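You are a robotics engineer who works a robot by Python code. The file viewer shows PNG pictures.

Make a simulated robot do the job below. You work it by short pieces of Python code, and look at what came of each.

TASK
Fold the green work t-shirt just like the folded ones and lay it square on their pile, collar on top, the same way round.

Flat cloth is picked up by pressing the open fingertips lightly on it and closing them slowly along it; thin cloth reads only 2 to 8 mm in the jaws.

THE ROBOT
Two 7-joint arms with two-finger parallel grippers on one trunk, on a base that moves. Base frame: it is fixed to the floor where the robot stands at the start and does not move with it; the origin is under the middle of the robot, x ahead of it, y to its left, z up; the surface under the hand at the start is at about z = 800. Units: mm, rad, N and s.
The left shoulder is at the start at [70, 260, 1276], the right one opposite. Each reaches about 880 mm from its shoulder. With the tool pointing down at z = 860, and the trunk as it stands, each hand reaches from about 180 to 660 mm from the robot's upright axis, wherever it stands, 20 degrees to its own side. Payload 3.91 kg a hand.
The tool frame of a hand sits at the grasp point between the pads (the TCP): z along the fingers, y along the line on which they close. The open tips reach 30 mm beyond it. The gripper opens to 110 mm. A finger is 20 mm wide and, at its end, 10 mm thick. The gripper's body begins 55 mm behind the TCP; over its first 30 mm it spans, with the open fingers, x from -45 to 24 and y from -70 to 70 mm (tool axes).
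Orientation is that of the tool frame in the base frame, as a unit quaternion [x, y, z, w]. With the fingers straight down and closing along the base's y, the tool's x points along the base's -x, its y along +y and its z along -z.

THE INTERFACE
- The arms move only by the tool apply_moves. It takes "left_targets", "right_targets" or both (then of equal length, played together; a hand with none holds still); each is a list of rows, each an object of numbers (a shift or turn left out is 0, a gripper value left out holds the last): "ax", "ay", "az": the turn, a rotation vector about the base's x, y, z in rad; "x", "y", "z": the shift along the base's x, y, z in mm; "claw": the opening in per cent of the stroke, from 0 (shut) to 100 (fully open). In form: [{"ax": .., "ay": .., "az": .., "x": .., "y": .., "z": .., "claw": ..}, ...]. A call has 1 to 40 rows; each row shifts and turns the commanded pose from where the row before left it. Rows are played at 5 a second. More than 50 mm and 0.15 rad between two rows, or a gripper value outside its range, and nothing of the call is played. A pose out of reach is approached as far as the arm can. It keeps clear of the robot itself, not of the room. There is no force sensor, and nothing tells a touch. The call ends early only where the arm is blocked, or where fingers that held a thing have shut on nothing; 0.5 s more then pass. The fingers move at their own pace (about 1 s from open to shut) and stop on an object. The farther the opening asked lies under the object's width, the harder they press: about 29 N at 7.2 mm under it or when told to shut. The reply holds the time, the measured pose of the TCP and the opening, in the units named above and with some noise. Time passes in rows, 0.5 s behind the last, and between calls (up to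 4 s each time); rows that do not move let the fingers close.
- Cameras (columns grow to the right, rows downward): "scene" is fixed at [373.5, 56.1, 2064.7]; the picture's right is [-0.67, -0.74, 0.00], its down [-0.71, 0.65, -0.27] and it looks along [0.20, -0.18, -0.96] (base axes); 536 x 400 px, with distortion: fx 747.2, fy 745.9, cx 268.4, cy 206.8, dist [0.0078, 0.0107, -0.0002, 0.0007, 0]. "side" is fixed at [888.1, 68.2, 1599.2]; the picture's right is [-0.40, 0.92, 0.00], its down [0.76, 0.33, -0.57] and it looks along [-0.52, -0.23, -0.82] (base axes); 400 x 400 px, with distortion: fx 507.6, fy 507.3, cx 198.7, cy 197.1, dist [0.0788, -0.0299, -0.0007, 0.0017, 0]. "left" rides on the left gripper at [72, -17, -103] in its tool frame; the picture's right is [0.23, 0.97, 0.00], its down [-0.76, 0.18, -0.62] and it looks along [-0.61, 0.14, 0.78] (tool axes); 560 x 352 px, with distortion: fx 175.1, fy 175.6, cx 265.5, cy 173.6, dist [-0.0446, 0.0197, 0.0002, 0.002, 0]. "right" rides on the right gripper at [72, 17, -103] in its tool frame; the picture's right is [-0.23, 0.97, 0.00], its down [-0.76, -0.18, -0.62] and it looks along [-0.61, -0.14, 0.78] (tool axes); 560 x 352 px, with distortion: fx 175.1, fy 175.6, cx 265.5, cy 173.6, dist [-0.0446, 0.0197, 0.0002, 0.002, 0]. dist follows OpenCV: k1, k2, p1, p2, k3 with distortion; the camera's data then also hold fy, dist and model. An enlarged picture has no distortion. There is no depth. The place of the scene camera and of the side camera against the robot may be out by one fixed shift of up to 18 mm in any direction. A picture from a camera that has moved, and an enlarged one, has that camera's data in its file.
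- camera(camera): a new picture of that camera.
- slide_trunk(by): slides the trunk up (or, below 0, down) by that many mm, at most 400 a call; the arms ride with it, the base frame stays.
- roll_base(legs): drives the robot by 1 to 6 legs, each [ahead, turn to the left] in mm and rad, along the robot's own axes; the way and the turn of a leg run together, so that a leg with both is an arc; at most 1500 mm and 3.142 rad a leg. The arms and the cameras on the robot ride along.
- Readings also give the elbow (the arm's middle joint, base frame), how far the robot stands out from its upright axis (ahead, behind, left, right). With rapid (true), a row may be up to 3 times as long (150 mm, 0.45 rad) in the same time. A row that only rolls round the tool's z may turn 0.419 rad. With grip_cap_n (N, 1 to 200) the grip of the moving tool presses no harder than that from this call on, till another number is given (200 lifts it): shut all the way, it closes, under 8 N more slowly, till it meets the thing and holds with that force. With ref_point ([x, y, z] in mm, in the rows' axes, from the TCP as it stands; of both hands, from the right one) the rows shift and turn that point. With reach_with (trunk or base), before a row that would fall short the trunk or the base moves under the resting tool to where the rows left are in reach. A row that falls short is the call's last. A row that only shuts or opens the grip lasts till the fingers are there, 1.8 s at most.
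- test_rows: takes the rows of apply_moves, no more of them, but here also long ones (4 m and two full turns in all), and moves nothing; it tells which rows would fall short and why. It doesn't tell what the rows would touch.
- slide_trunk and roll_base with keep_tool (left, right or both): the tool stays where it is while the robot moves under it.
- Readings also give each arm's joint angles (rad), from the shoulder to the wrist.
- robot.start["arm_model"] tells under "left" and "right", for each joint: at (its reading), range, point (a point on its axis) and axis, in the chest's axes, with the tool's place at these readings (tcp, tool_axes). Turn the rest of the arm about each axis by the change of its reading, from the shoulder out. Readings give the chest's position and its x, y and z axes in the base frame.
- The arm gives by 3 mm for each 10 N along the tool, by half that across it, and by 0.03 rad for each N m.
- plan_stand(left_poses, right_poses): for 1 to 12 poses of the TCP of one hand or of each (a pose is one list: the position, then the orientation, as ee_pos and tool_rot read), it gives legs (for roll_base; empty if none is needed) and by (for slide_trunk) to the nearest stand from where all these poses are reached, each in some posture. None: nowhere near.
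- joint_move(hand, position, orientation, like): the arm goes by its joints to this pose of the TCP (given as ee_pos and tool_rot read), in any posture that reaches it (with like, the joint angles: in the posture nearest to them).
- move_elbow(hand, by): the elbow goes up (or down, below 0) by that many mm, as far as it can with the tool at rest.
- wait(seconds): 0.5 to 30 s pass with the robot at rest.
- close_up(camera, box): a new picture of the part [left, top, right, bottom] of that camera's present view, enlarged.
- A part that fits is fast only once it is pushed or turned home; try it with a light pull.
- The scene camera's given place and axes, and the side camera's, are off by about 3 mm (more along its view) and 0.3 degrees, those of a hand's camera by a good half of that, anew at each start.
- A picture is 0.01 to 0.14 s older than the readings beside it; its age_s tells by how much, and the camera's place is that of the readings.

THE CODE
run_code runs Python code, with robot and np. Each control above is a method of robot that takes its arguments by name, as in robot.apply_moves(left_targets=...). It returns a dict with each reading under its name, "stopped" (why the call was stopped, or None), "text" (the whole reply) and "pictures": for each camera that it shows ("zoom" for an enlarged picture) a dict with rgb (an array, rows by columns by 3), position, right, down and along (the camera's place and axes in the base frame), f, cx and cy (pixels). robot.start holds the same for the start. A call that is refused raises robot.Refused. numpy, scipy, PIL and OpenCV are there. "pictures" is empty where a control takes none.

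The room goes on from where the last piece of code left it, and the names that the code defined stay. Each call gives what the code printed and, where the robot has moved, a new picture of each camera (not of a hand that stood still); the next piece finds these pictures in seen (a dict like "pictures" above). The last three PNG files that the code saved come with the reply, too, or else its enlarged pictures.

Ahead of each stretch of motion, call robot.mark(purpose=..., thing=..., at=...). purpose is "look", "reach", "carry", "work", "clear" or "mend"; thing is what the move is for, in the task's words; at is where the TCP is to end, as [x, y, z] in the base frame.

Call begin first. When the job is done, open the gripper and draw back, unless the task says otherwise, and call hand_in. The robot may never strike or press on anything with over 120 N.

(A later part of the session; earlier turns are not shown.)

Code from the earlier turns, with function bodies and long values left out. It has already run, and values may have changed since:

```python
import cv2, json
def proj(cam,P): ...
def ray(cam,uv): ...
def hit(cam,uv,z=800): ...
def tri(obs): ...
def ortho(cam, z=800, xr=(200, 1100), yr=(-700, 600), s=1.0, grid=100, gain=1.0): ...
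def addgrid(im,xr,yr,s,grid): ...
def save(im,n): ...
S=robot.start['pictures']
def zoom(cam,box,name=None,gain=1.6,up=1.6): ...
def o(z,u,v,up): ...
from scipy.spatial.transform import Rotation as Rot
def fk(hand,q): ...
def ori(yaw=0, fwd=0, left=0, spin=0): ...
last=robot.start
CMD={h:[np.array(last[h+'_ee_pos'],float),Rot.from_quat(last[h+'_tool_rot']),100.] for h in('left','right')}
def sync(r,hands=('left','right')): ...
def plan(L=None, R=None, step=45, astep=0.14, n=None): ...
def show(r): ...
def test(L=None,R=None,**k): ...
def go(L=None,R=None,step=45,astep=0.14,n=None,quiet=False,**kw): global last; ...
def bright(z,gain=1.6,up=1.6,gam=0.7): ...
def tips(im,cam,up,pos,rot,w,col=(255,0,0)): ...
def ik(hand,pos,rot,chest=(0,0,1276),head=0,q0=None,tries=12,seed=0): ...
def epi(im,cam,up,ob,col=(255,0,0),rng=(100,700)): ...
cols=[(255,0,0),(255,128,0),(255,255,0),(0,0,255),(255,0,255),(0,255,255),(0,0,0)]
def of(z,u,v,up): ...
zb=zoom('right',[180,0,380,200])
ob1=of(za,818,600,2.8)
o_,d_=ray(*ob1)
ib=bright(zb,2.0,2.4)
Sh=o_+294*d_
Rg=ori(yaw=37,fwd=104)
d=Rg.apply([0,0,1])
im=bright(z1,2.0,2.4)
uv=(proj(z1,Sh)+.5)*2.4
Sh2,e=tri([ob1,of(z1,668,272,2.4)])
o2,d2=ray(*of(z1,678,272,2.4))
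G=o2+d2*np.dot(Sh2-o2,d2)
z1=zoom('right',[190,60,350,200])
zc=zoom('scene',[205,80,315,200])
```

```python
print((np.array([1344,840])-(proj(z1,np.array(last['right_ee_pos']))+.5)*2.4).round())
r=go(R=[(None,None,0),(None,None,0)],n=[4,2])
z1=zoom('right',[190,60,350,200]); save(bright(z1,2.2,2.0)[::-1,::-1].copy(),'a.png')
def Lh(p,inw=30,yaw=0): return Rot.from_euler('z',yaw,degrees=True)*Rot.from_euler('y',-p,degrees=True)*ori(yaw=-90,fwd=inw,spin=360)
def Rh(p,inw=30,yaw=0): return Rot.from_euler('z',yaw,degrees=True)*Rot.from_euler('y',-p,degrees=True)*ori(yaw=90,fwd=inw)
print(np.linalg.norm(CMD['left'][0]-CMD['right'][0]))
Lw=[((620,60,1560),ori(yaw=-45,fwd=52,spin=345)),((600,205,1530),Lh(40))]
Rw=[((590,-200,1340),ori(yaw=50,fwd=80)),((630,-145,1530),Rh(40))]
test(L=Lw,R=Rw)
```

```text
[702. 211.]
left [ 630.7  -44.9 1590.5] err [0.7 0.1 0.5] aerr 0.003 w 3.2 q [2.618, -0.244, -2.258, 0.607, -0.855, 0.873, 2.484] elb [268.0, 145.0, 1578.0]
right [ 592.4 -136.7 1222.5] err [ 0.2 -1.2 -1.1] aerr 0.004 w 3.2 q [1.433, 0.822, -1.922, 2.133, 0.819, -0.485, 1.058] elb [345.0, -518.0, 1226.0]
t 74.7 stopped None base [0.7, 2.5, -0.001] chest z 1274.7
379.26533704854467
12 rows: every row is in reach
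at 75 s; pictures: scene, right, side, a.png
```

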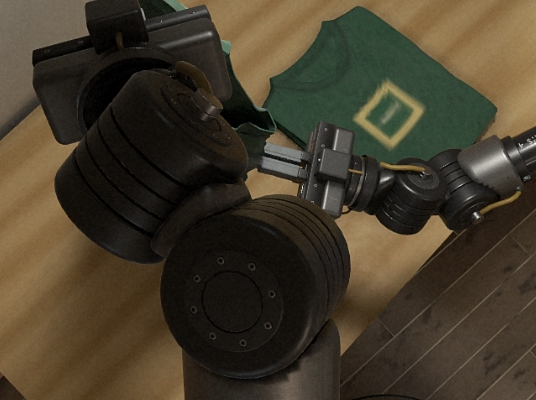

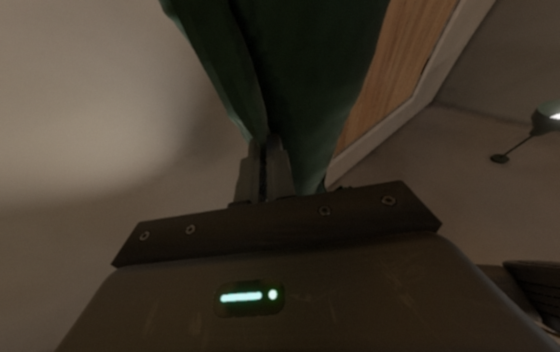

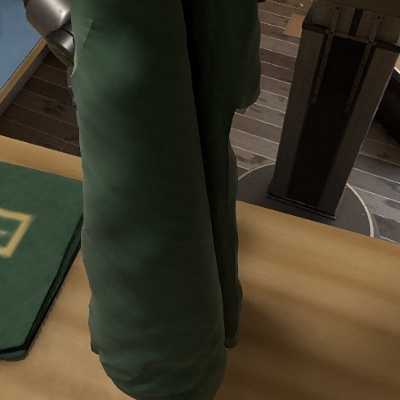

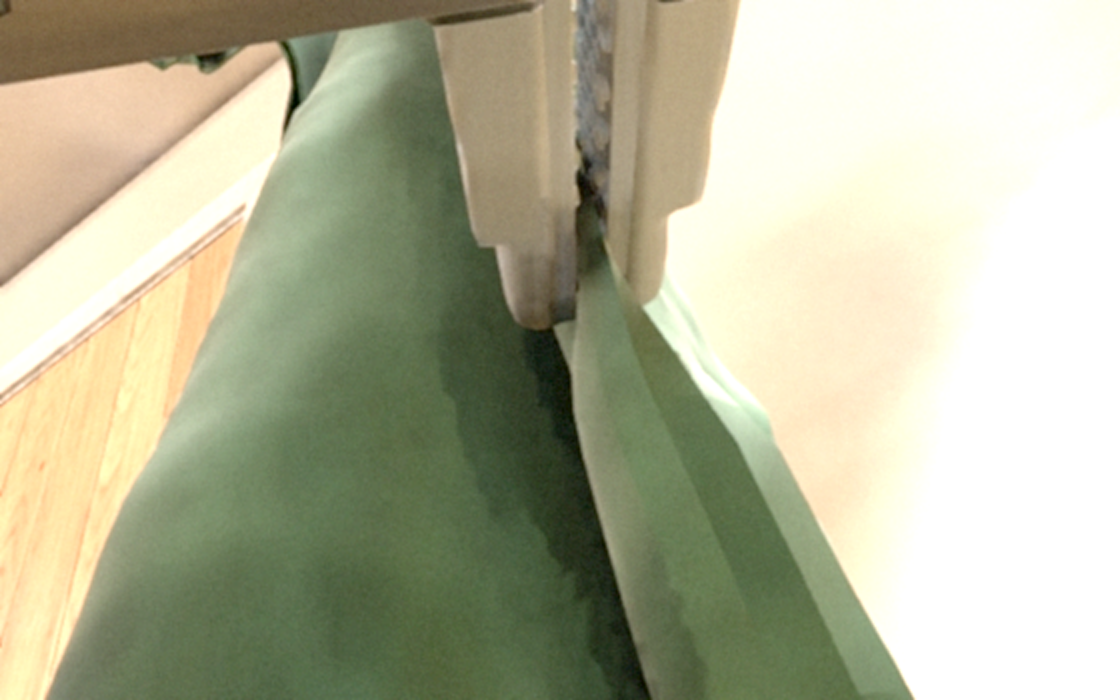

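```python
robot.mark(purpose='work',thing='green t-shirt: spread it by the shoulders',at=[610,200,1520])
Lw=[((620,60,1560),ori(yaw=-45,fwd=52,spin=345)),((595,205,1520),Lh(40,yaw=5))]
Rw=[((590,-200,1340),ori(yaw=50,fwd=80)),((626,-152,1520),Rh(40,yaw=5))]
r=go(L=Lw,R=Rw,step=35,astep=0.11)
r=robot.wait(seconds=1.5)
```

```text
left [ 595.4  207.5 1520.4] err [0.4 2.5 0.4] aerr 0.003 w 3.2 q [2.691, 0.522, -2.124, 1.388, -0.846, 0.672, 1.129] elb [233.0, 426.0, 1576.0]
right [ 626.4 -152.  1520.1] err [0.4 0.  0.1] aerr 0.002 w 3.2 q [2.615, 0.393, -2.189, 1.222, -0.646, 0.822, 1.098] elb [266.0, -382.0, 1577.0]
t 79.0 stopped None base [0.7, 2.5, -0.001] chest z 1275.5
at 81 s; pictures: scene, right, left, side
```

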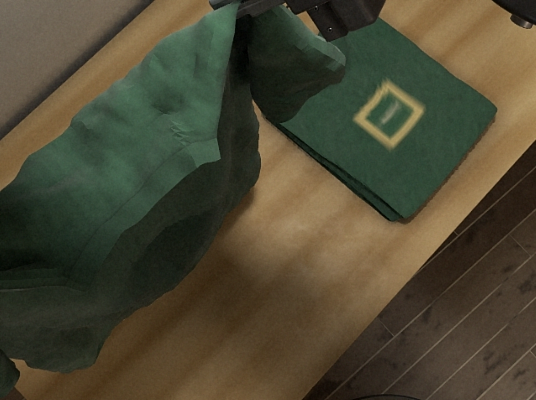

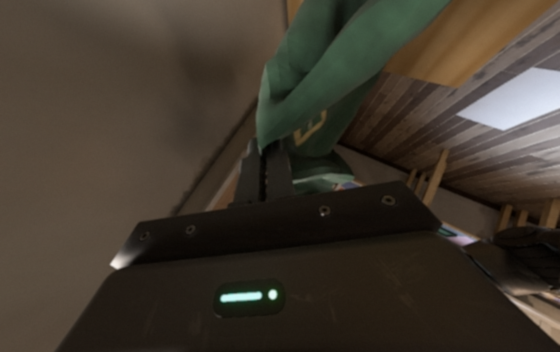

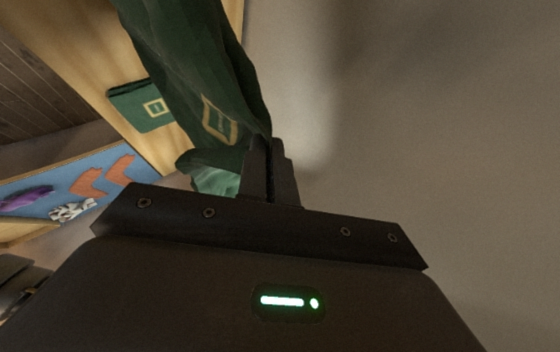

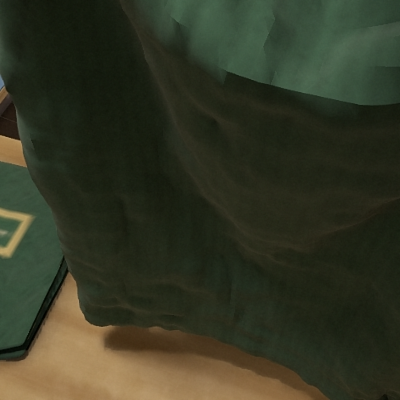

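```python
za=zoom('left',[90,0,330,215]); save(bright(za,1.9,2.4),'a.png')
zb=zoom('right',[220,0,470,215]); save(bright(zb,1.9,2.4),'b.png')
zc=zoom('scene',[0,0,360,400]); save(bright(zc,1.7,2.4),'c.png')
```

```text
at 82 s; pictures: a.png, b.png, c.png
```

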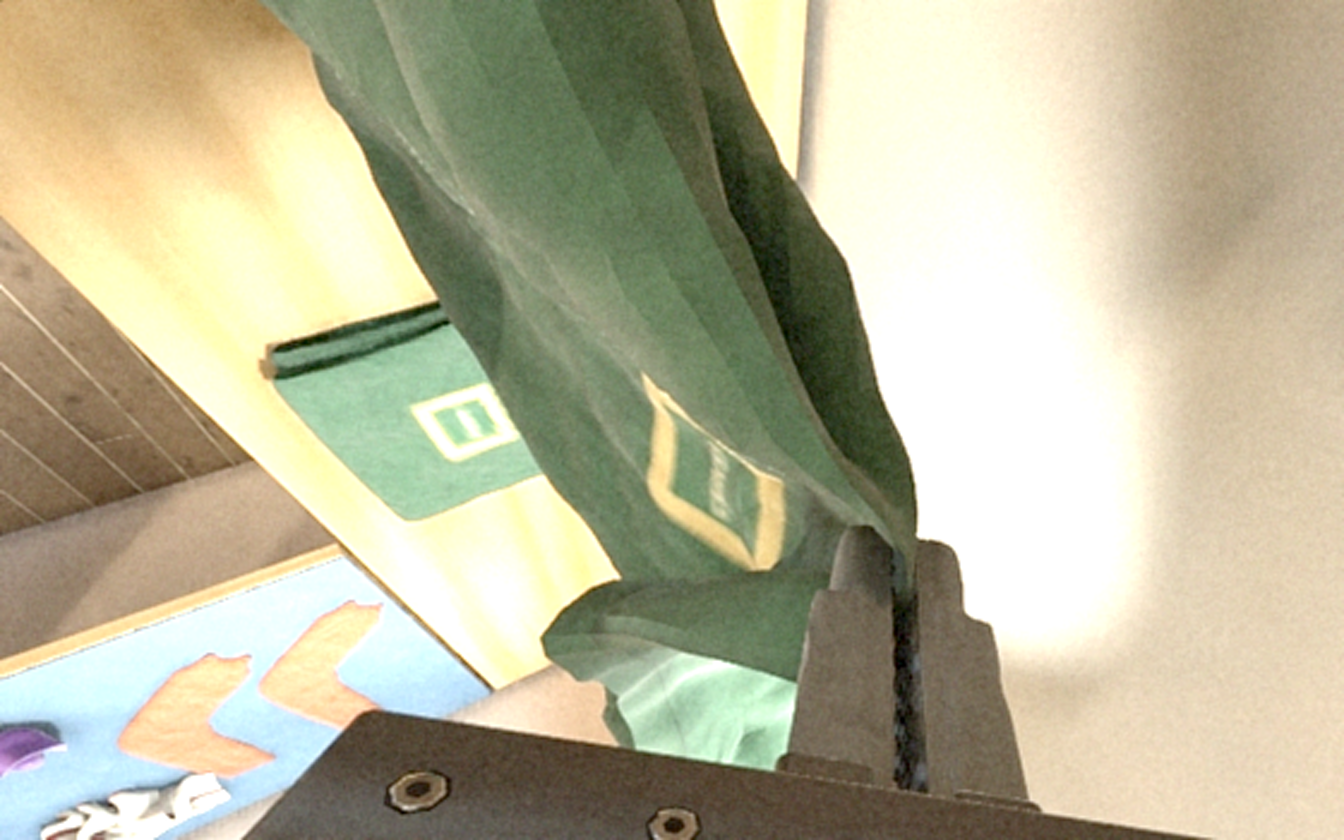

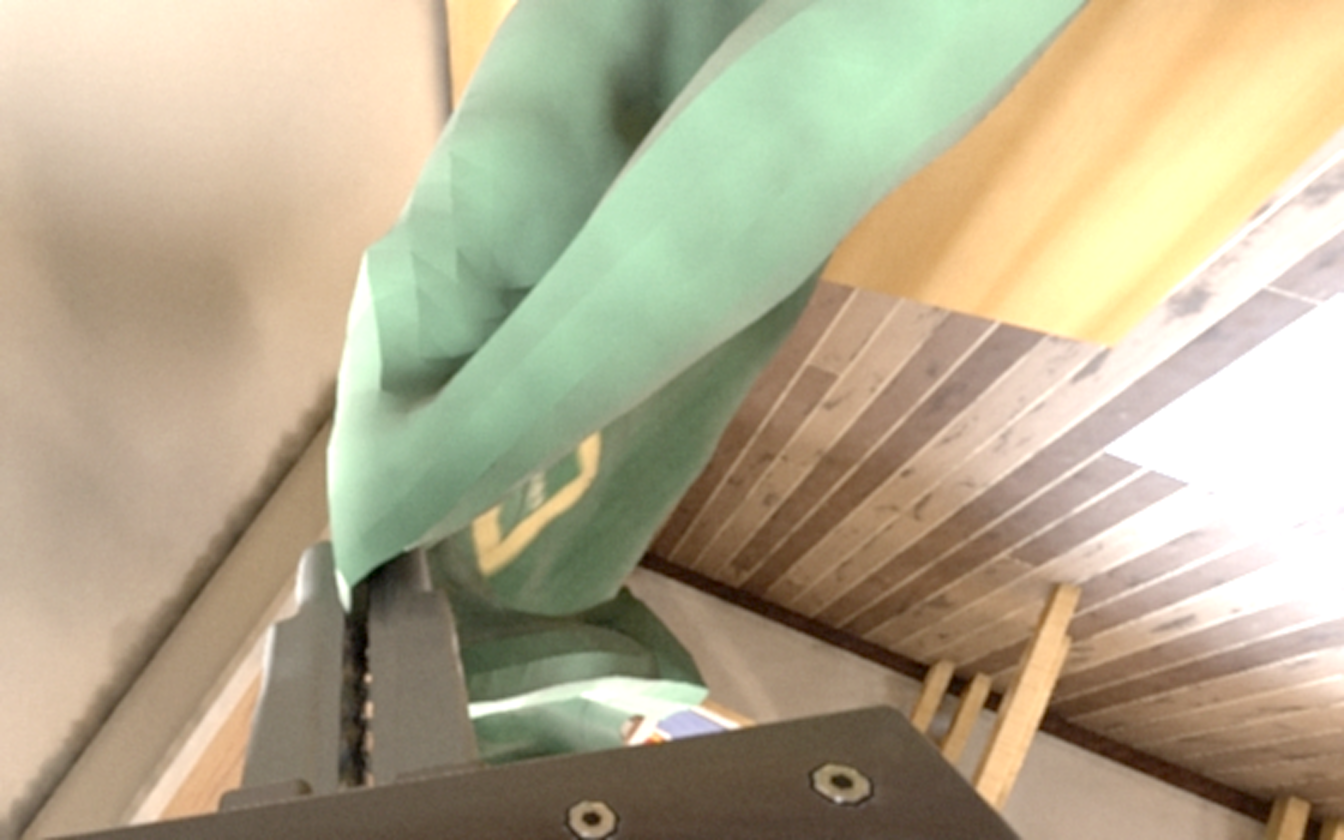

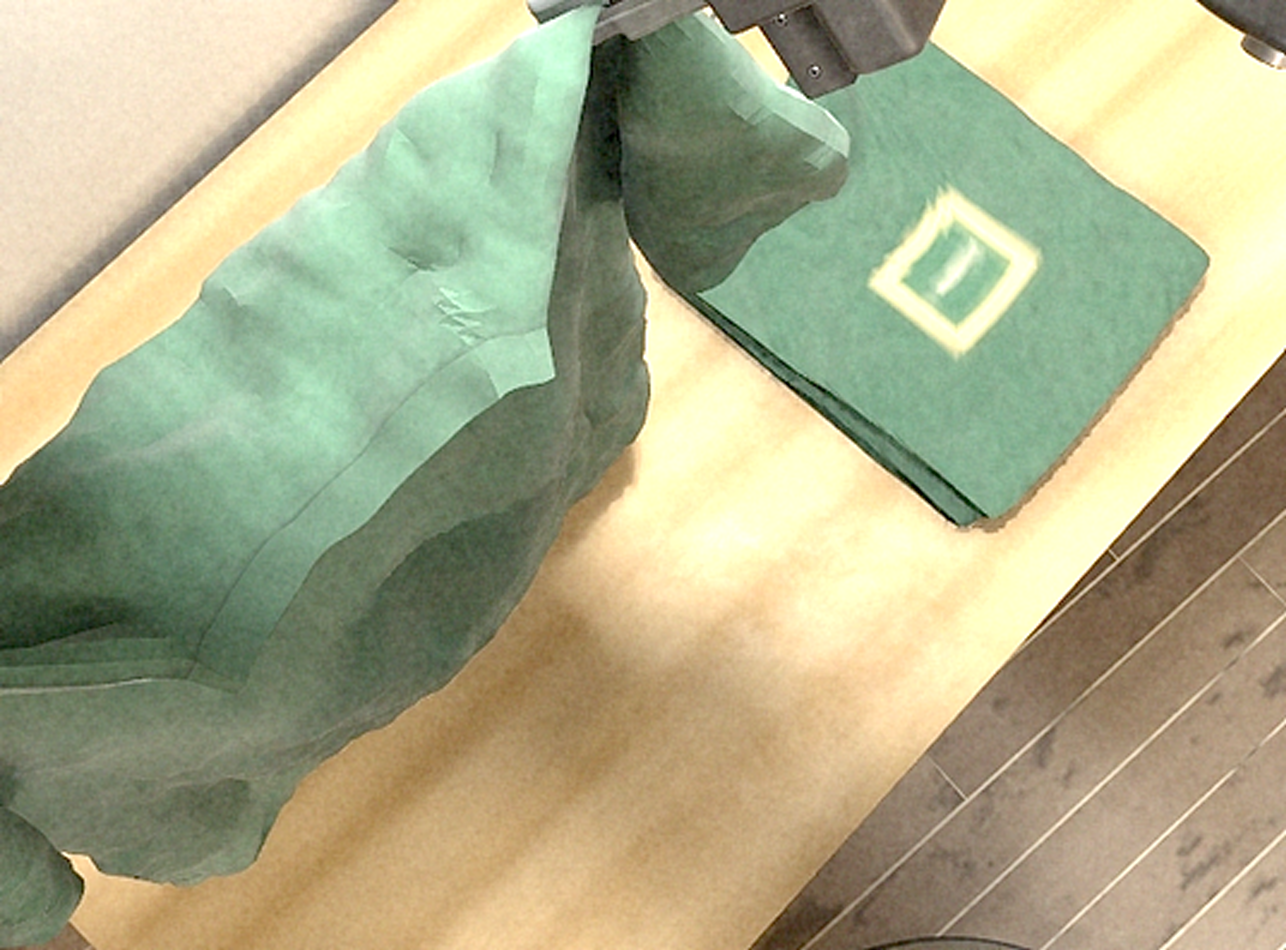

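```python
for nm,sp in [('R',(555,378)),('L',(243,692))]:
    print(nm,tri([o(zc,*sp,2.4),o(za,543,640,2.4)]),tri([o(zc,*sp,2.4),o(zb,708,692,2.4)]))
zd=robot.camera(camera='side')['pictures']['side']; save(bright(zd,2.0,2.4),'a.png')
for uv in [(85,321),(100,326),(170,331),(250,352),(345,397)]:
    print(uv,[hit(zd,uv,z).round().tolist() for z in (850,880,910)])
print('table corner',hit(*o(zb,1110,346,2.4)),hit(*o(zb,822,281,2.4)))
print('far edge',[hit(*o(zc,*p,2.4)).round() for p in [(0,360),(400,0)]],[hit(*o(za,*p,2.4)).round() for p in [(806,5),(797,175)]],hit(*o(zb,452,105,2.4)).round())
print('near edge',[hit(*o(zc,*p,2.4)).round() for p in [(750,949),(1285,349)]])
print('left cam start',[hit(S['left'],p).round() for p in [(364,107),(322,195),(200,83)]])
```

```text
R (array([ 569.15477465,  -71.05942457, 1354.37191619]), [20.3, 20.3]) (array([ 556.15783109,  -57.09222036, 1454.93070751]), [3.3, 3.3])
L (array([ 547.37132258,  100.93353403, 1437.95704132]), [2.9, 2.9]) (array([ 545.02817026,   98.45745116, 1391.06507751]), [18.6, 18.6])
(85, 321) [[697.0, -205.0, 850.0], [704.0, -194.0, 880.0], [712.0, -183.0, 910.0]]
(100, 326) [[695.0, -180.0, 850.0], [702.0, -170.0, 880.0], [710.0, -160.0, 910.0]]
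(170, 331) [[659.0, -79.0, 850.0], [669.0, -73.0, 880.0], [678.0, -67.0, 910.0]]
(250, 352) [[641.0, 42.0, 850.0], [650.0, 43.0, 880.0], [660.0, 44.0, 910.0]]
(345, 397) [[645.0, 184.0, 850.0], [655.0, 179.0, 880.0], [665.0, 174.0, 910.0]]
table corner [327.27289409 307.08393212 800.        ] [578.92660543 331.29313363 800.        ]
far edge [array([1052.,  124.,  800.]), array([1085., -297.,  800.])] [array([1054.,  -45.,  800.]), array([1070., -213.,  800.])] [1033.  267.  800.]
near edge [array([355.,  -2., 800.]), array([ 405., -602.,  800.])]
left cam start [array([321., 305., 800.]), array([638., 335., 800.]), array([ 359., -100.,  800.])]
at 82 s; pictures: a.png
```

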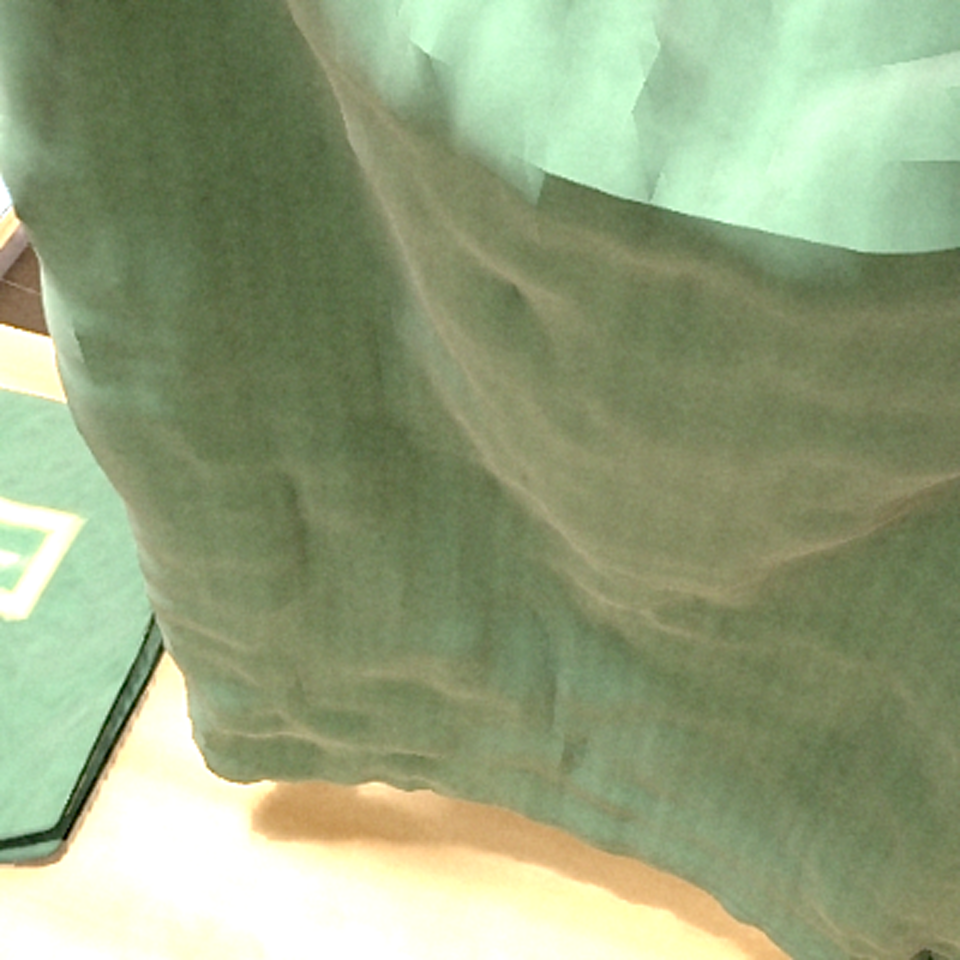

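```python
TO=np.array([324.,306.]); TA=np.radians(4.9); TU=np.array([np.cos(TA),np.sin(TA)]); TV=np.array([-np.sin(TA),np.cos(TA)])
def T(u,v,z): return np.r_[TO+u*TU+v*TV,z]
def UV(P): return np.array([(np.array(P[:2])-TO)@TU,(np.array(P[:2])-TO)@TV]).round(1)
print(UV(CMD['left'][0]),UV(CMD['right'][0]),'leg foot',hit(S['left'],(295,82),0),'far',UV((1052,124)),UV((1085,-297)),UV((1033,267)),'near',UV((405,-602)),'left',UV((638,335)))
vc=-300
r=go(L=[(T(280,vc+199,1515),Lh(55,yaw=5))],R=[(T(280,vc-199,1515),Rh(55,yaw=5))],step=10,astep=0.08)
r=robot.wait(seconds=1)
za=zoom('left',[90,0,330,215]); save(bright(za,1.9,2.0),'a.png')
zb=zoom('right',[220,0,470,215]); save(bright(zb,1.9,2.0),'b.png')
zc=zoom('scene',[0,0,360,400]); save(bright(zc,1.7,2.0),'c.png')
```

```text
[ 261.4 -123.8] [ 261.8 -482.1] leg foot [427.72493398 270.02481813   0.        ] far [ 709.8 -243.5] [ 706.7 -665.8] [703.1 -99.4] near [   3.1 -911.6] left [315.3   2.1]
left [ 612.   230.7 1515.5] err [0.4 1.4 0.5] aerr 0.002 w 3.2 q [2.641, 0.67, -2.026, 1.555, -0.803, 0.349, 1.018] elb [233.0, 473.0, 1544.0]
right [ 646.3 -168.1 1514.9] err [ 0.7 -0.8 -0.1] aerr 0.008 w 3.2 q [2.592, 0.52, -2.155, 1.403, -0.527, 0.503, 1.025] elb [263.0, -426.0, 1557.0]
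t 83.6 stopped None base [0.7, 2.5, -0.001] chest z 1275.3
at 86 s; pictures: scene, right, left, side, a.png, b.png, c.png
```

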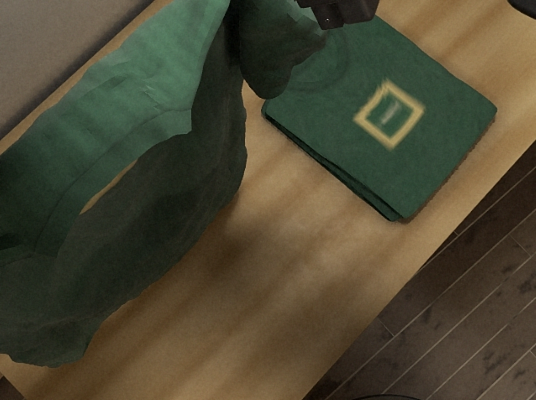

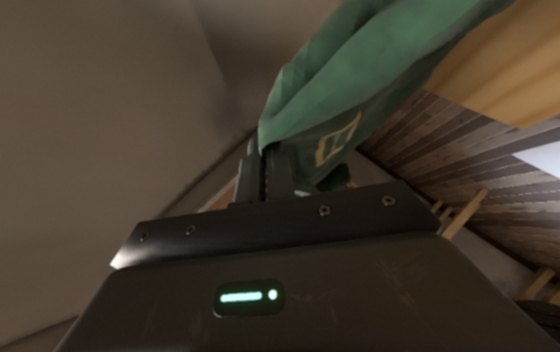

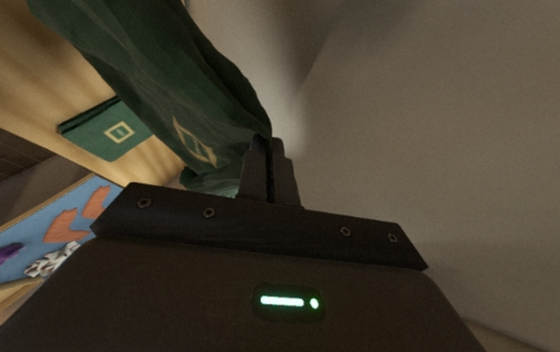

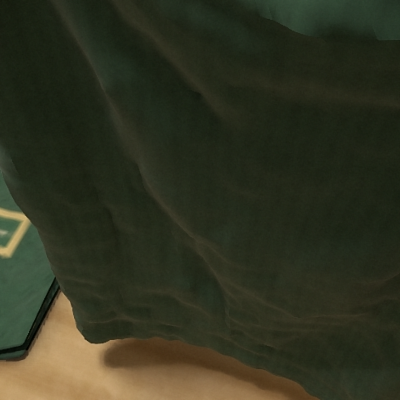

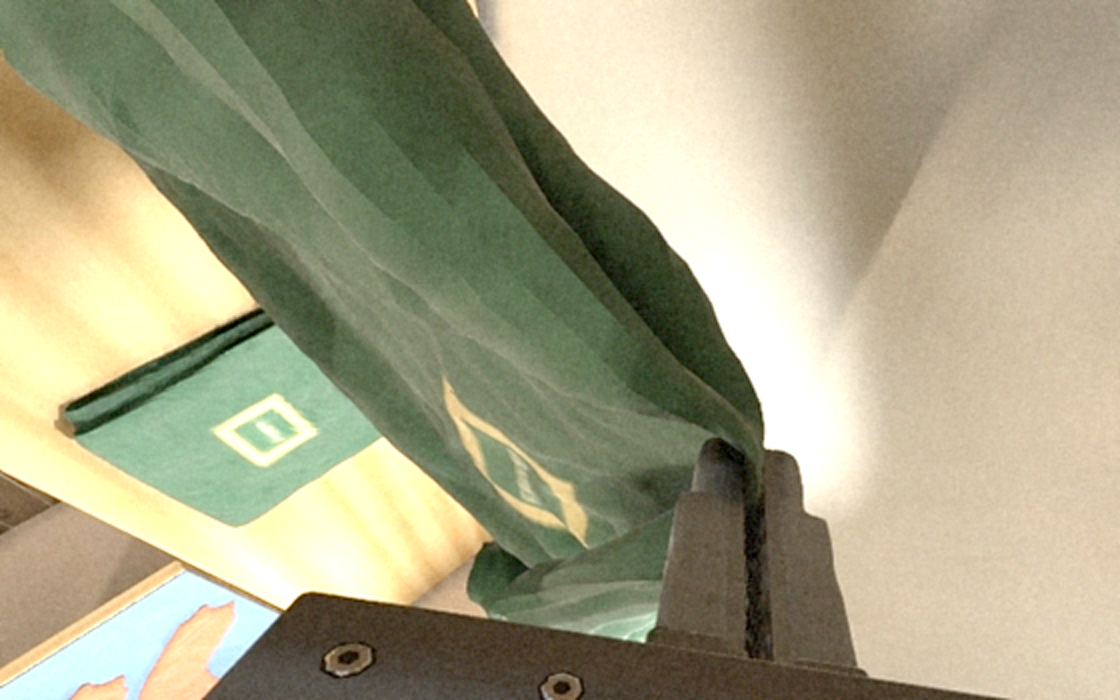

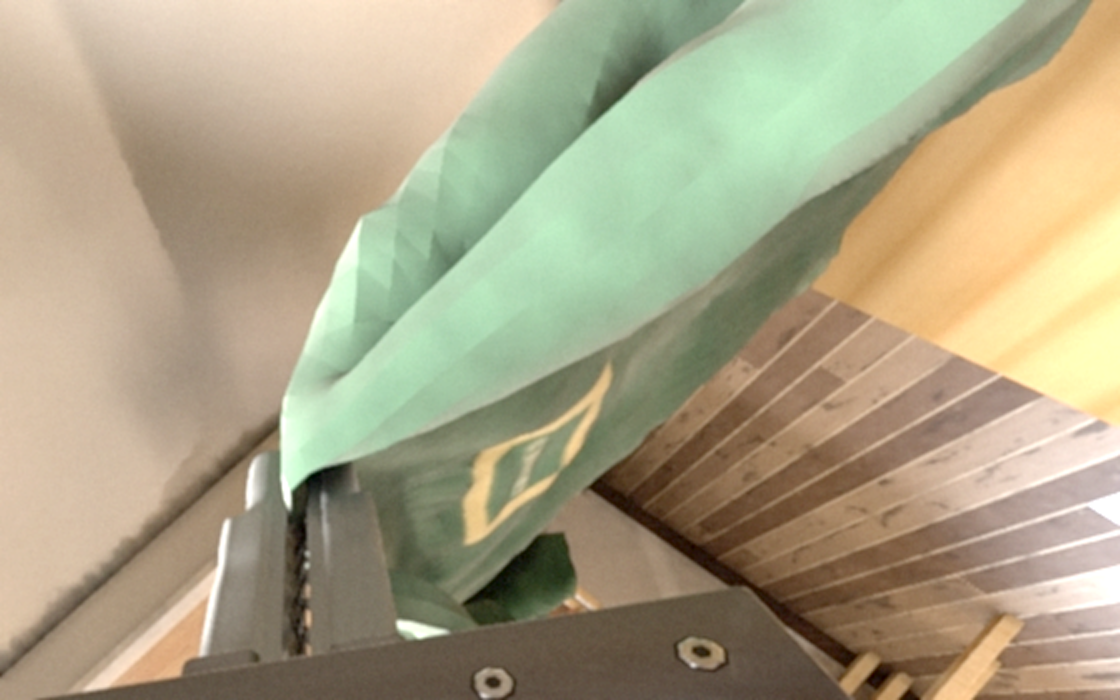

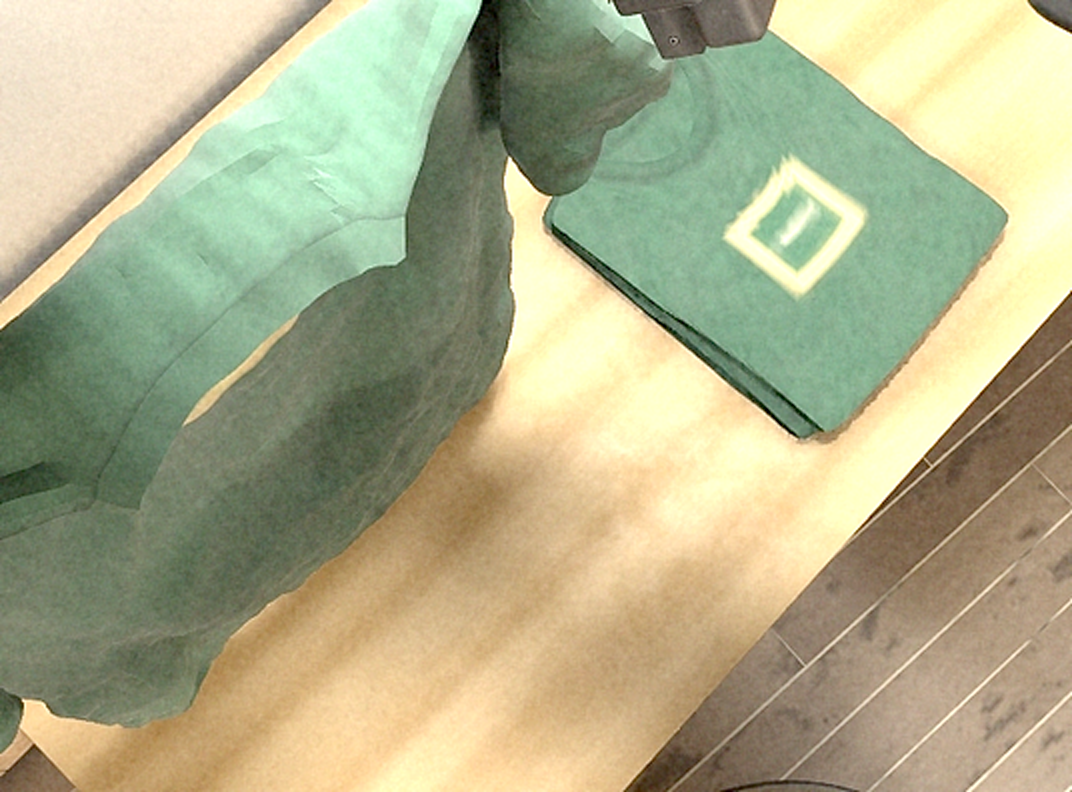

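```python
zd=zoom('side',[40,260,300,400]); save(bright(zd,2.0,2.4),'a.png')
for uv in [(85,340),(100,343),(170,339),(250,362),(310,398)]:
    print(uv,[np.r_[UV(hit(seen['side'],uv,z)),z].tolist() for z in (850,880,910)])
for p in [(500,370),(470,412),(380,520),(270,603),(185,715),(140,727)]:
    print(p,[np.r_[UV(hit(*o(zc,*p,2.0),z)),z].tolist() for z in (850,880,910)])
for p,h in [((405,260),'right'),((138,508),'left')]:
    print([(z,np.linalg.norm(hit(*o(zc,*p,2.0),z)-np.array(last[h+'_ee_pos'])).round()) for z in (1440,1460,1480,1500)])
for bx in (200,240):
  for cz in (1276,1400):
    ch=(bx,10,cz)
    print(bx,cz)
    for u,z,p in [(650,1510,80),(350,1150,60),(30,840,40)]:
        print('  ',u,ik('left',T(u,vc+202,z),Lh(p,yaw=5),ch,TA,tries=5),ik('right',T(u,vc-202,z),Rh(p,yaw=5),ch,TA,tries=5))
```

```text
(85, 340) [[354.1, -527.5, 850.0], [361.6, -517.8, 880.0], [369.2, -508.1, 910.0]]
(100, 343) [[351.2, -504.5, 850.0], [358.9, -495.7, 880.0], [366.5, -486.9, 910.0]]
(170, 339) [[312.7, -408.0, 850.0], [321.9, -403.1, 880.0], [331.1, -398.2, 910.0]]
(250, 362) [[306.8, -286.1, 850.0], [316.2, -286.0, 880.0], [325.6, -286.0, 910.0]]
(310, 398) [[327.0, -194.6, 850.0], [335.6, -198.2, 880.0], [344.2, -201.8, 910.0]]
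(500, 370) [[319.5, -494.0, 850.0], [312.3, -488.0, 880.0], [305.1, -482.1, 910.0]]
(470, 412) [[312.4, -449.3, 850.0], [305.4, -444.5, 880.0], [298.4, -439.6, 910.0]]
(380, 520) [[302.7, -330.4, 850.0], [295.9, -328.5, 880.0], [289.1, -326.5, 910.0]]
(270, 603) [[320.1, -219.2, 850.0], [312.9, -220.1, 880.0], [305.7, -220.9, 910.0]]
(185, 715) [[305.3, -109.4, 850.0], [298.4, -112.9, 880.0], [291.6, -116.5, 910.0]]
(140, 727) [[324.9, -78.2, 850.0], [317.6, -82.5, 880.0], [310.2, -86.8, 910.0]]
[(1440, np.float64(141.0)), (1460, np.float64(137.0)), (1480, np.float64(137.0)), (1500, np.float64(140.0))]
[(1440, np.float64(150.0)), (1460, np.float64(144.0)), (1480, np.float64(140.0)), (1500, np.float64(140.0))]
200 1276
   650 (array([ 1.98,  0.45, -1.3 ,  0.96, -0.72, -0.  ,  0.14]), np.float64(0.0), np.float64(0.74), array([ 555.,  442., 1423.])) (array([ 1.98,  0.5 , -1.31,  0.94, -0.73,  0.06,  0.12]), np.float64(0.0), np.float64(0.74), array([ 618., -370., 1422.]))
   350 (array([-0.93,  2.32,  0.53,  2.48,  0.15, -0.77,  0.57]), np.float64(0.002), np.float64(0.04), array([ 457.,  560., 1416.])) (array([-0.85,  2.24,  0.41,  2.46,  0.2 , -0.66,  0.49]), np.float64(0.002), np.float64(0.05), array([ 519., -513., 1416.]))
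   30 (array([ 2.63,  2.21,  2.06,  2.41,  0.56, -0.52, -1.03]), np.float64(0.001), np.float64(0.1), array([ 114.,  553., 1053.])) (array([ 2.61,  2.1 ,  2.08,  2.4 ,  0.54, -0.44, -0.92]), np.float64(0.001), np.float64(0.11), array([ 225., -564., 1084.]))
200 1400
   650 (array([ 1.79,  0.6 , -1.41,  1.28, -0.49, -0.14,  0.2 ]), np.float64(0.0), np.float64(0.98), array([ 551.,  491., 1476.])) (array([ 1.81,  0.65, -1.45,  1.27, -0.46, -0.07,  0.2 ]), np.float64(0.0), np.float64(1.0), array([ 618., -421., 1479.]))
   350 (array([ 0.92,  1.03, -1.4 ,  2.34, -0.08, -0.78, -0.01]), np.float64(0.001), np.float64(0.18), array([ 398.,  599., 1270.])) (array([ 0.7 ,  1.1 , -1.1 ,  2.32, -0.22, -0.67, -0.01]), np.float64(0.0), np.float64(0.19), array([ 458., -554., 1259.]))
   30 (array([-0.22,  0.85, -1.4 ,  1.96,  0.62, -0.29, -0.77]), np.float64(0.0), np.float64(0.55), array([ 171.,  534., 1132.])) (array([-0.21,  0.92, -1.42,  1.95,  0.61, -0.24, -0.71]), np.float64(0.0), np.float64(0.56), array([ 269., -529., 1152.]))
240 1276
   650 (array([ 1.99,  0.56, -1.31,  1.21, -0.75, -0.08,  0.27]), np.float64(0.0), np.float64(0.72), array([ 574.,  477., 1421.])) (array([ 1.99,  0.6 , -1.3 ,  1.19, -0.76, -0.05,  0.23]), np.float64(0.0), np.float64(0.71), array([ 644., -406., 1417.]))
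   350 (array([ 2.14,  1.02, -2.4 ,  2.51, -0.09, -0.58,  0.57]), np.float64(0.165), np.float64(0.0), array([ 454.,  603., 1372.])) (array([-0.87,  2.09,  0.53,  2.51,  0.03, -0.53,  0.48]), np.float64(0.135), np.float64(0.0), array([ 529., -548., 1386.]))
   30 (array([ 2.55,  2.2 ,  1.98,  2.41,  0.68, -0.41, -1.12]), np.float64(0.001), np.float64(0.11), array([ 136.,  554., 1066.])) (array([ 2.54,  2.11,  1.99,  2.4 ,  0.66, -0.35, -1.04]), np.float64(0.001), np.float64(0.12), array([ 245., -562., 1089.]))
240 1400
   650 (array([ 1.8 ,  0.69, -1.42,  1.49, -0.51, -0.23,  0.28]), np.float64(0.0), np.float64(0.95), array([ 569.,  518., 1476.])) (array([ 1.51,  0.63, -0.82,  1.43, -0.82, -0.32, -0.01]), np.float64(0.0), np.float64(0.65), array([ 668., -419., 1403.]))
   350 (array([ 0.71,  1.07, -1.25,  2.45, -0.05, -0.83, -0.12]), np.float64(0.001), np.float64(0.07), array([ 404.,  604., 1249.])) (array([ 0.68,  1.15, -1.21,  2.44, -0.06, -0.74, -0.1 ]), np.float64(0.001), np.float64(0.08), array([ 483., -564., 1266.]))
   30 (array([-0.29,  0.85, -1.45,  1.95,  0.71, -0.23, -0.83]), np.float64(0.0), np.float64(0.56), array([ 191.,  532., 1137.])) (array([-0.29,  0.91, -1.45,  1.94,  0.7 , -0.19, -0.78]), np.float64(0.0), np.float64(0.57), array([ 287., -527., 1152.]))
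at 86 s; pictures: a.png
```

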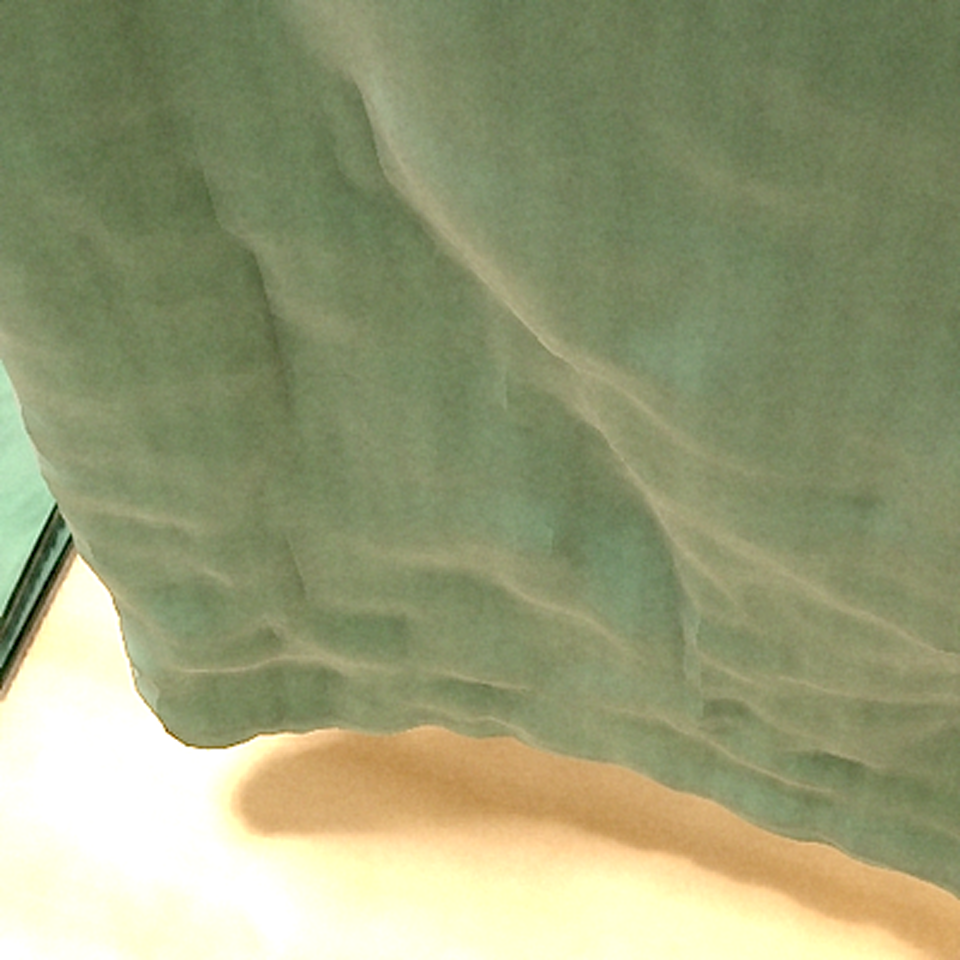

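```python
print([np.round(CMD[h][0],1) for h in CMD])
robot.mark(purpose='carry',thing='green t-shirt: to the far side of the free table',at=list(T(480,vc+199,1515).round()))
r=robot.roll_base(legs=[[200,0.0]]); last=r; sync(r); show(r)
r=robot.slide_trunk(by=125,keep_tool='both'); last=r; show(r); sync(r)
print(r['stands out'],UV(r['left_ee_pos']),UV(r['right_ee_pos']))
```

```text
[array([ 611.6,  229.3, 1515. ]), array([ 645.6, -167.3, 1515. ])]
left [ 818.6  230.7 1513.7] err [0. 0. 0.] aerr 0.000 w 3.2 q [2.641, 0.67, -2.026, 1.555, -0.803, 0.349, 1.018] elb [436.0, 473.0, 1544.0]
right [ 852.6 -168.1 1513.1] err [0. 0. 0.] aerr 0.000 w 3.2 q [2.592, 0.522, -2.154, 1.407, -0.527, 0.499, 1.025] elb [466.0, -426.0, 1557.0]
t 88.0 stopped None base [202.0, 2.5, -0.001] chest z 1275.2
left [ 815.2  230.5 1514.9] err [-3.4 -0.2  1.2] aerr 0.003 w 3.2 q [2.501, 0.808, -2.059, 1.874, -0.689, 0.054, 1.056] elb [453.0, 515.0, 1615.0]
right [ 849.1 -167.6 1513.9] err [-3.5  0.5  0.8] aerr 0.003 w 3.2 q [2.466, 0.641, -2.187, 1.716, -0.426, 0.19, 1.011] elb [486.0, -466.0, 1636.0]
t 90.7 stopped None base [201.9, 2.5, -0.001] chest z 1398.1
[680.0, 280.0, 590.0, 550.0] [ 483.  -117.2] [ 482.7 -516.7]
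at 91 s; pictures: scene, right, left, side
```

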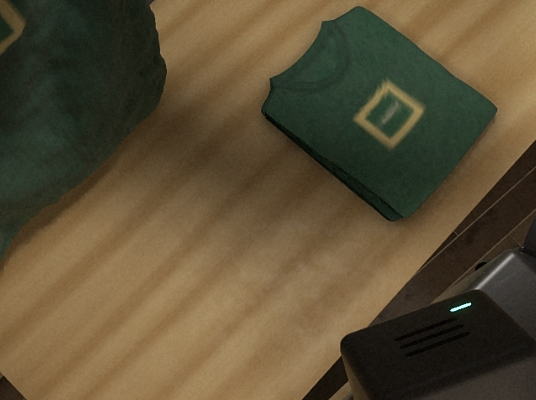

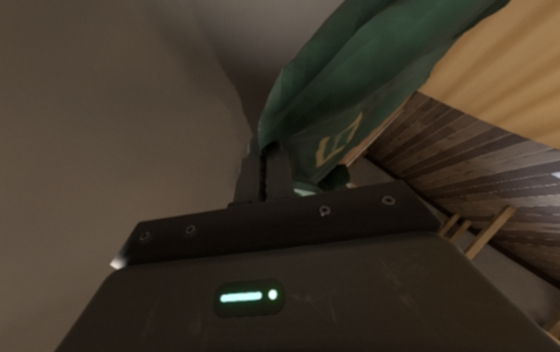

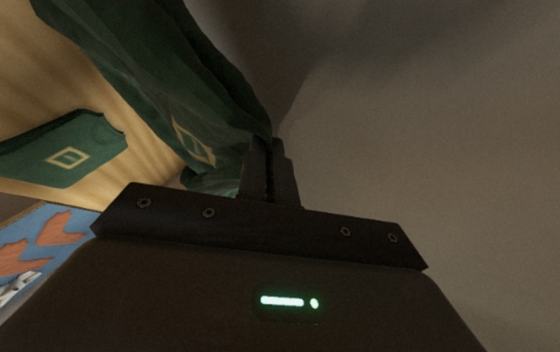

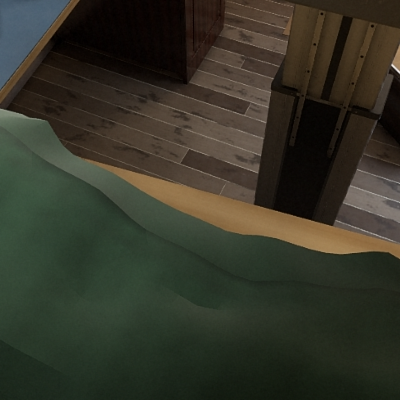

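```python
zp=zoom('scene',[245,0,510,230]); PILE=zp
save(ortho(zp,z=835,xr=(420,840),yr=(-660,-240),s=2,grid=50,gain=2.0),'a.png')
hw=202
def pair(u,z,p,hw=hw,vc=vc): return (T(u,vc+hw,z),Lh(p,yaw=5)),(T(u,vc-hw,z),Rh(p,yaw=5))
P1=[pair(655,1505,62)]
P2=[pair(*a) for a in [(650,1460,60),(613,1405,55),(497,1305,45),(395,1205,40),(288,1105,36),(190,1000,36),(107,905,38),(62,850,40)]]
test(L=[p[0] for p in P1+P2],R=[p[1] for p in P1+P2])
```

```text
29 rows: every row is in reach
at 92 s; pictures: scene, side, a.png
```

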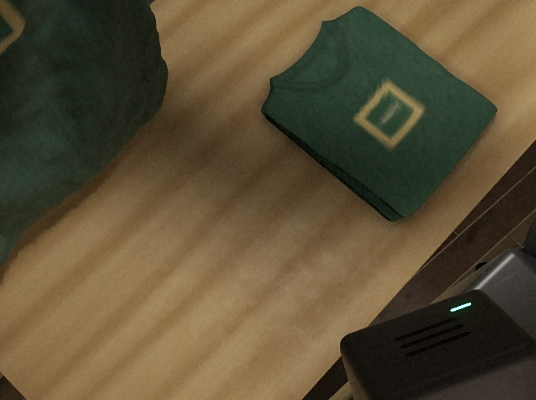

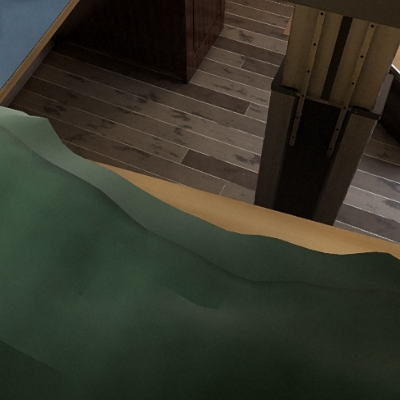

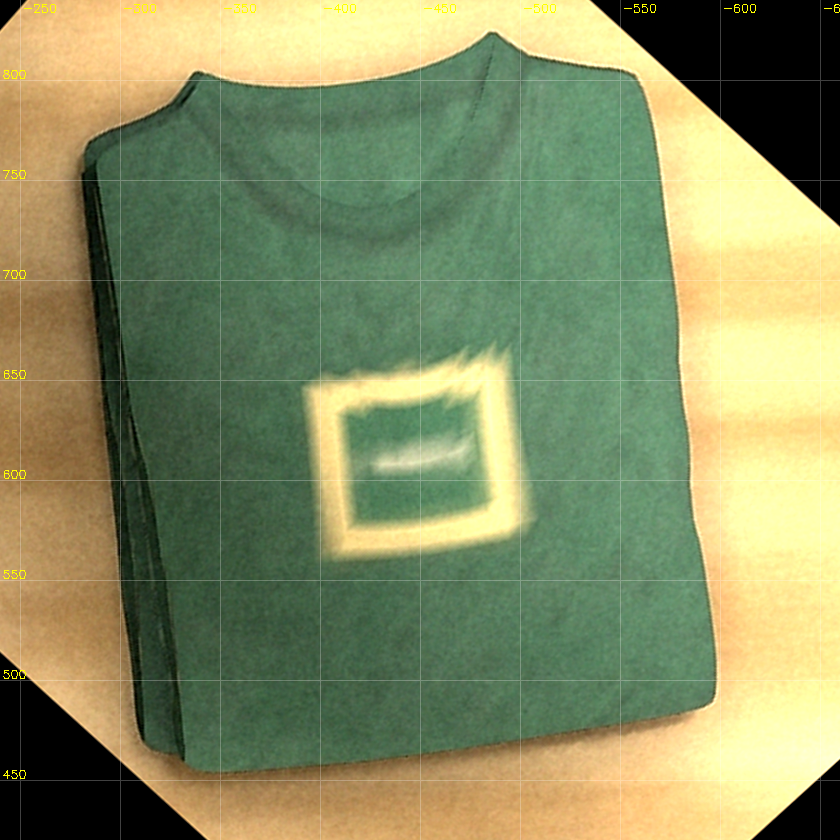

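```python
robot.mark(purpose='work',thing='green t-shirt: lay it flat, face down',at=list(T(62,vc+hw,850).round()))
Pa=[pair(520,1513,56),pair(625,1508,60),pair(655,1503,62),pair(655,1485,61)]+P2[:5]
r=go(L=[p[0] for p in Pa],R=[p[1] for p in Pa],step=[20,30,15,9,13,24,36,36,36])
```

```text
left [ 620.3  233.  1106. ] err [1. 0. 1.] aerr 0.003 w 3.2 q [1.538, 1.126, -2.155, 2.459, -0.236, -0.71, 0.604] elb [459.0, 590.0, 1377.0]
right [ 654.6 -170.3 1105.9] err [ 0.8 -0.7  0.9] aerr 0.006 w 3.2 q [1.58, 0.908, -2.136, 2.332, -0.269, -0.599, 0.651] elb [527.0, -542.0, 1386.0]
t 98.7 stopped None base [201.9, 2.5, -0.001] chest z 1400.5
at 99 s; pictures: scene, right, left, side
```

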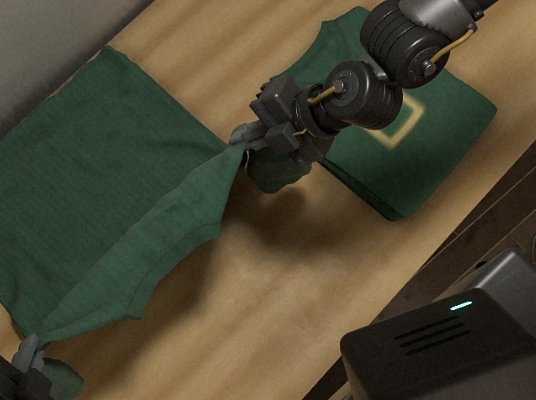

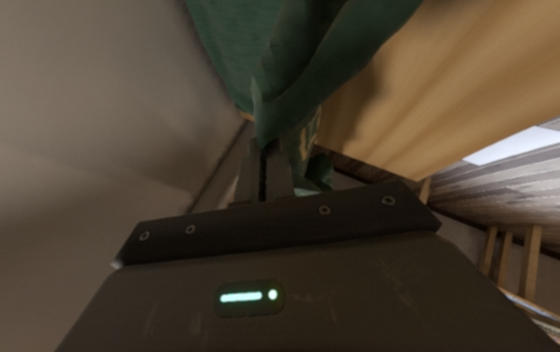

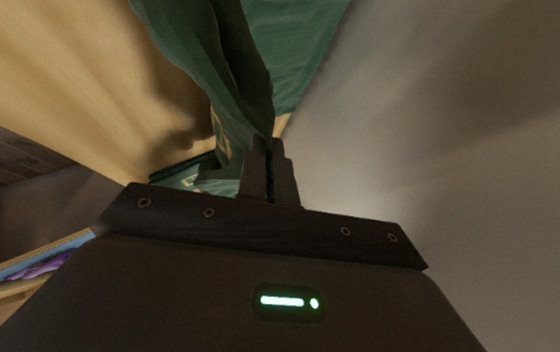

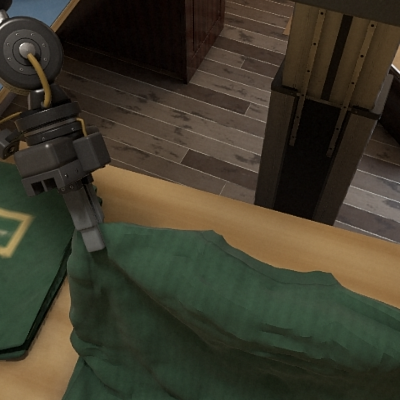

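```python
def orthoT(cam,z=803,ur=(-100,780),vr=(-780,120),s=1.1,grid=50,gain=1.5,gam=0.75):
    us=np.arange(ur[1],ur[0],-1/s); vs=np.arange(vr[1],vr[0],-1/s)
    V,U=np.meshgrid(vs,us); XY=TO+U[...,None]*TU+V[...,None]*TV
    uv=proj(cam,np.concatenate([XY,np.full(U.shape+(1,),float(z))],-1))
    uv=np.nan_to_num(uv,nan=-10).clip(-1e4,1e4).astype(np.float32)
    im=cv2.remap(np.ascontiguousarray(cam['rgb']),uv[...,0],uv[...,1],cv2.INTER_CUBIC)
    im=np.clip((im/255.)**gam*gain*255,0,255).astype(np.uint8)
    return addgrid(im,ur,vr,s,grid) if grid else im
save(orthoT(seen['scene']),'a.png')
zc=zoom('scene',[0,20,330,400]); save(bright(zc,1.6,2.4),'b.png')
zd=zoom('side',[40,140,240,400]); save(bright(zd,1.8,2.0),'c.png')
```

```text
at 102 s; pictures: a.png, b.png, c.png
```

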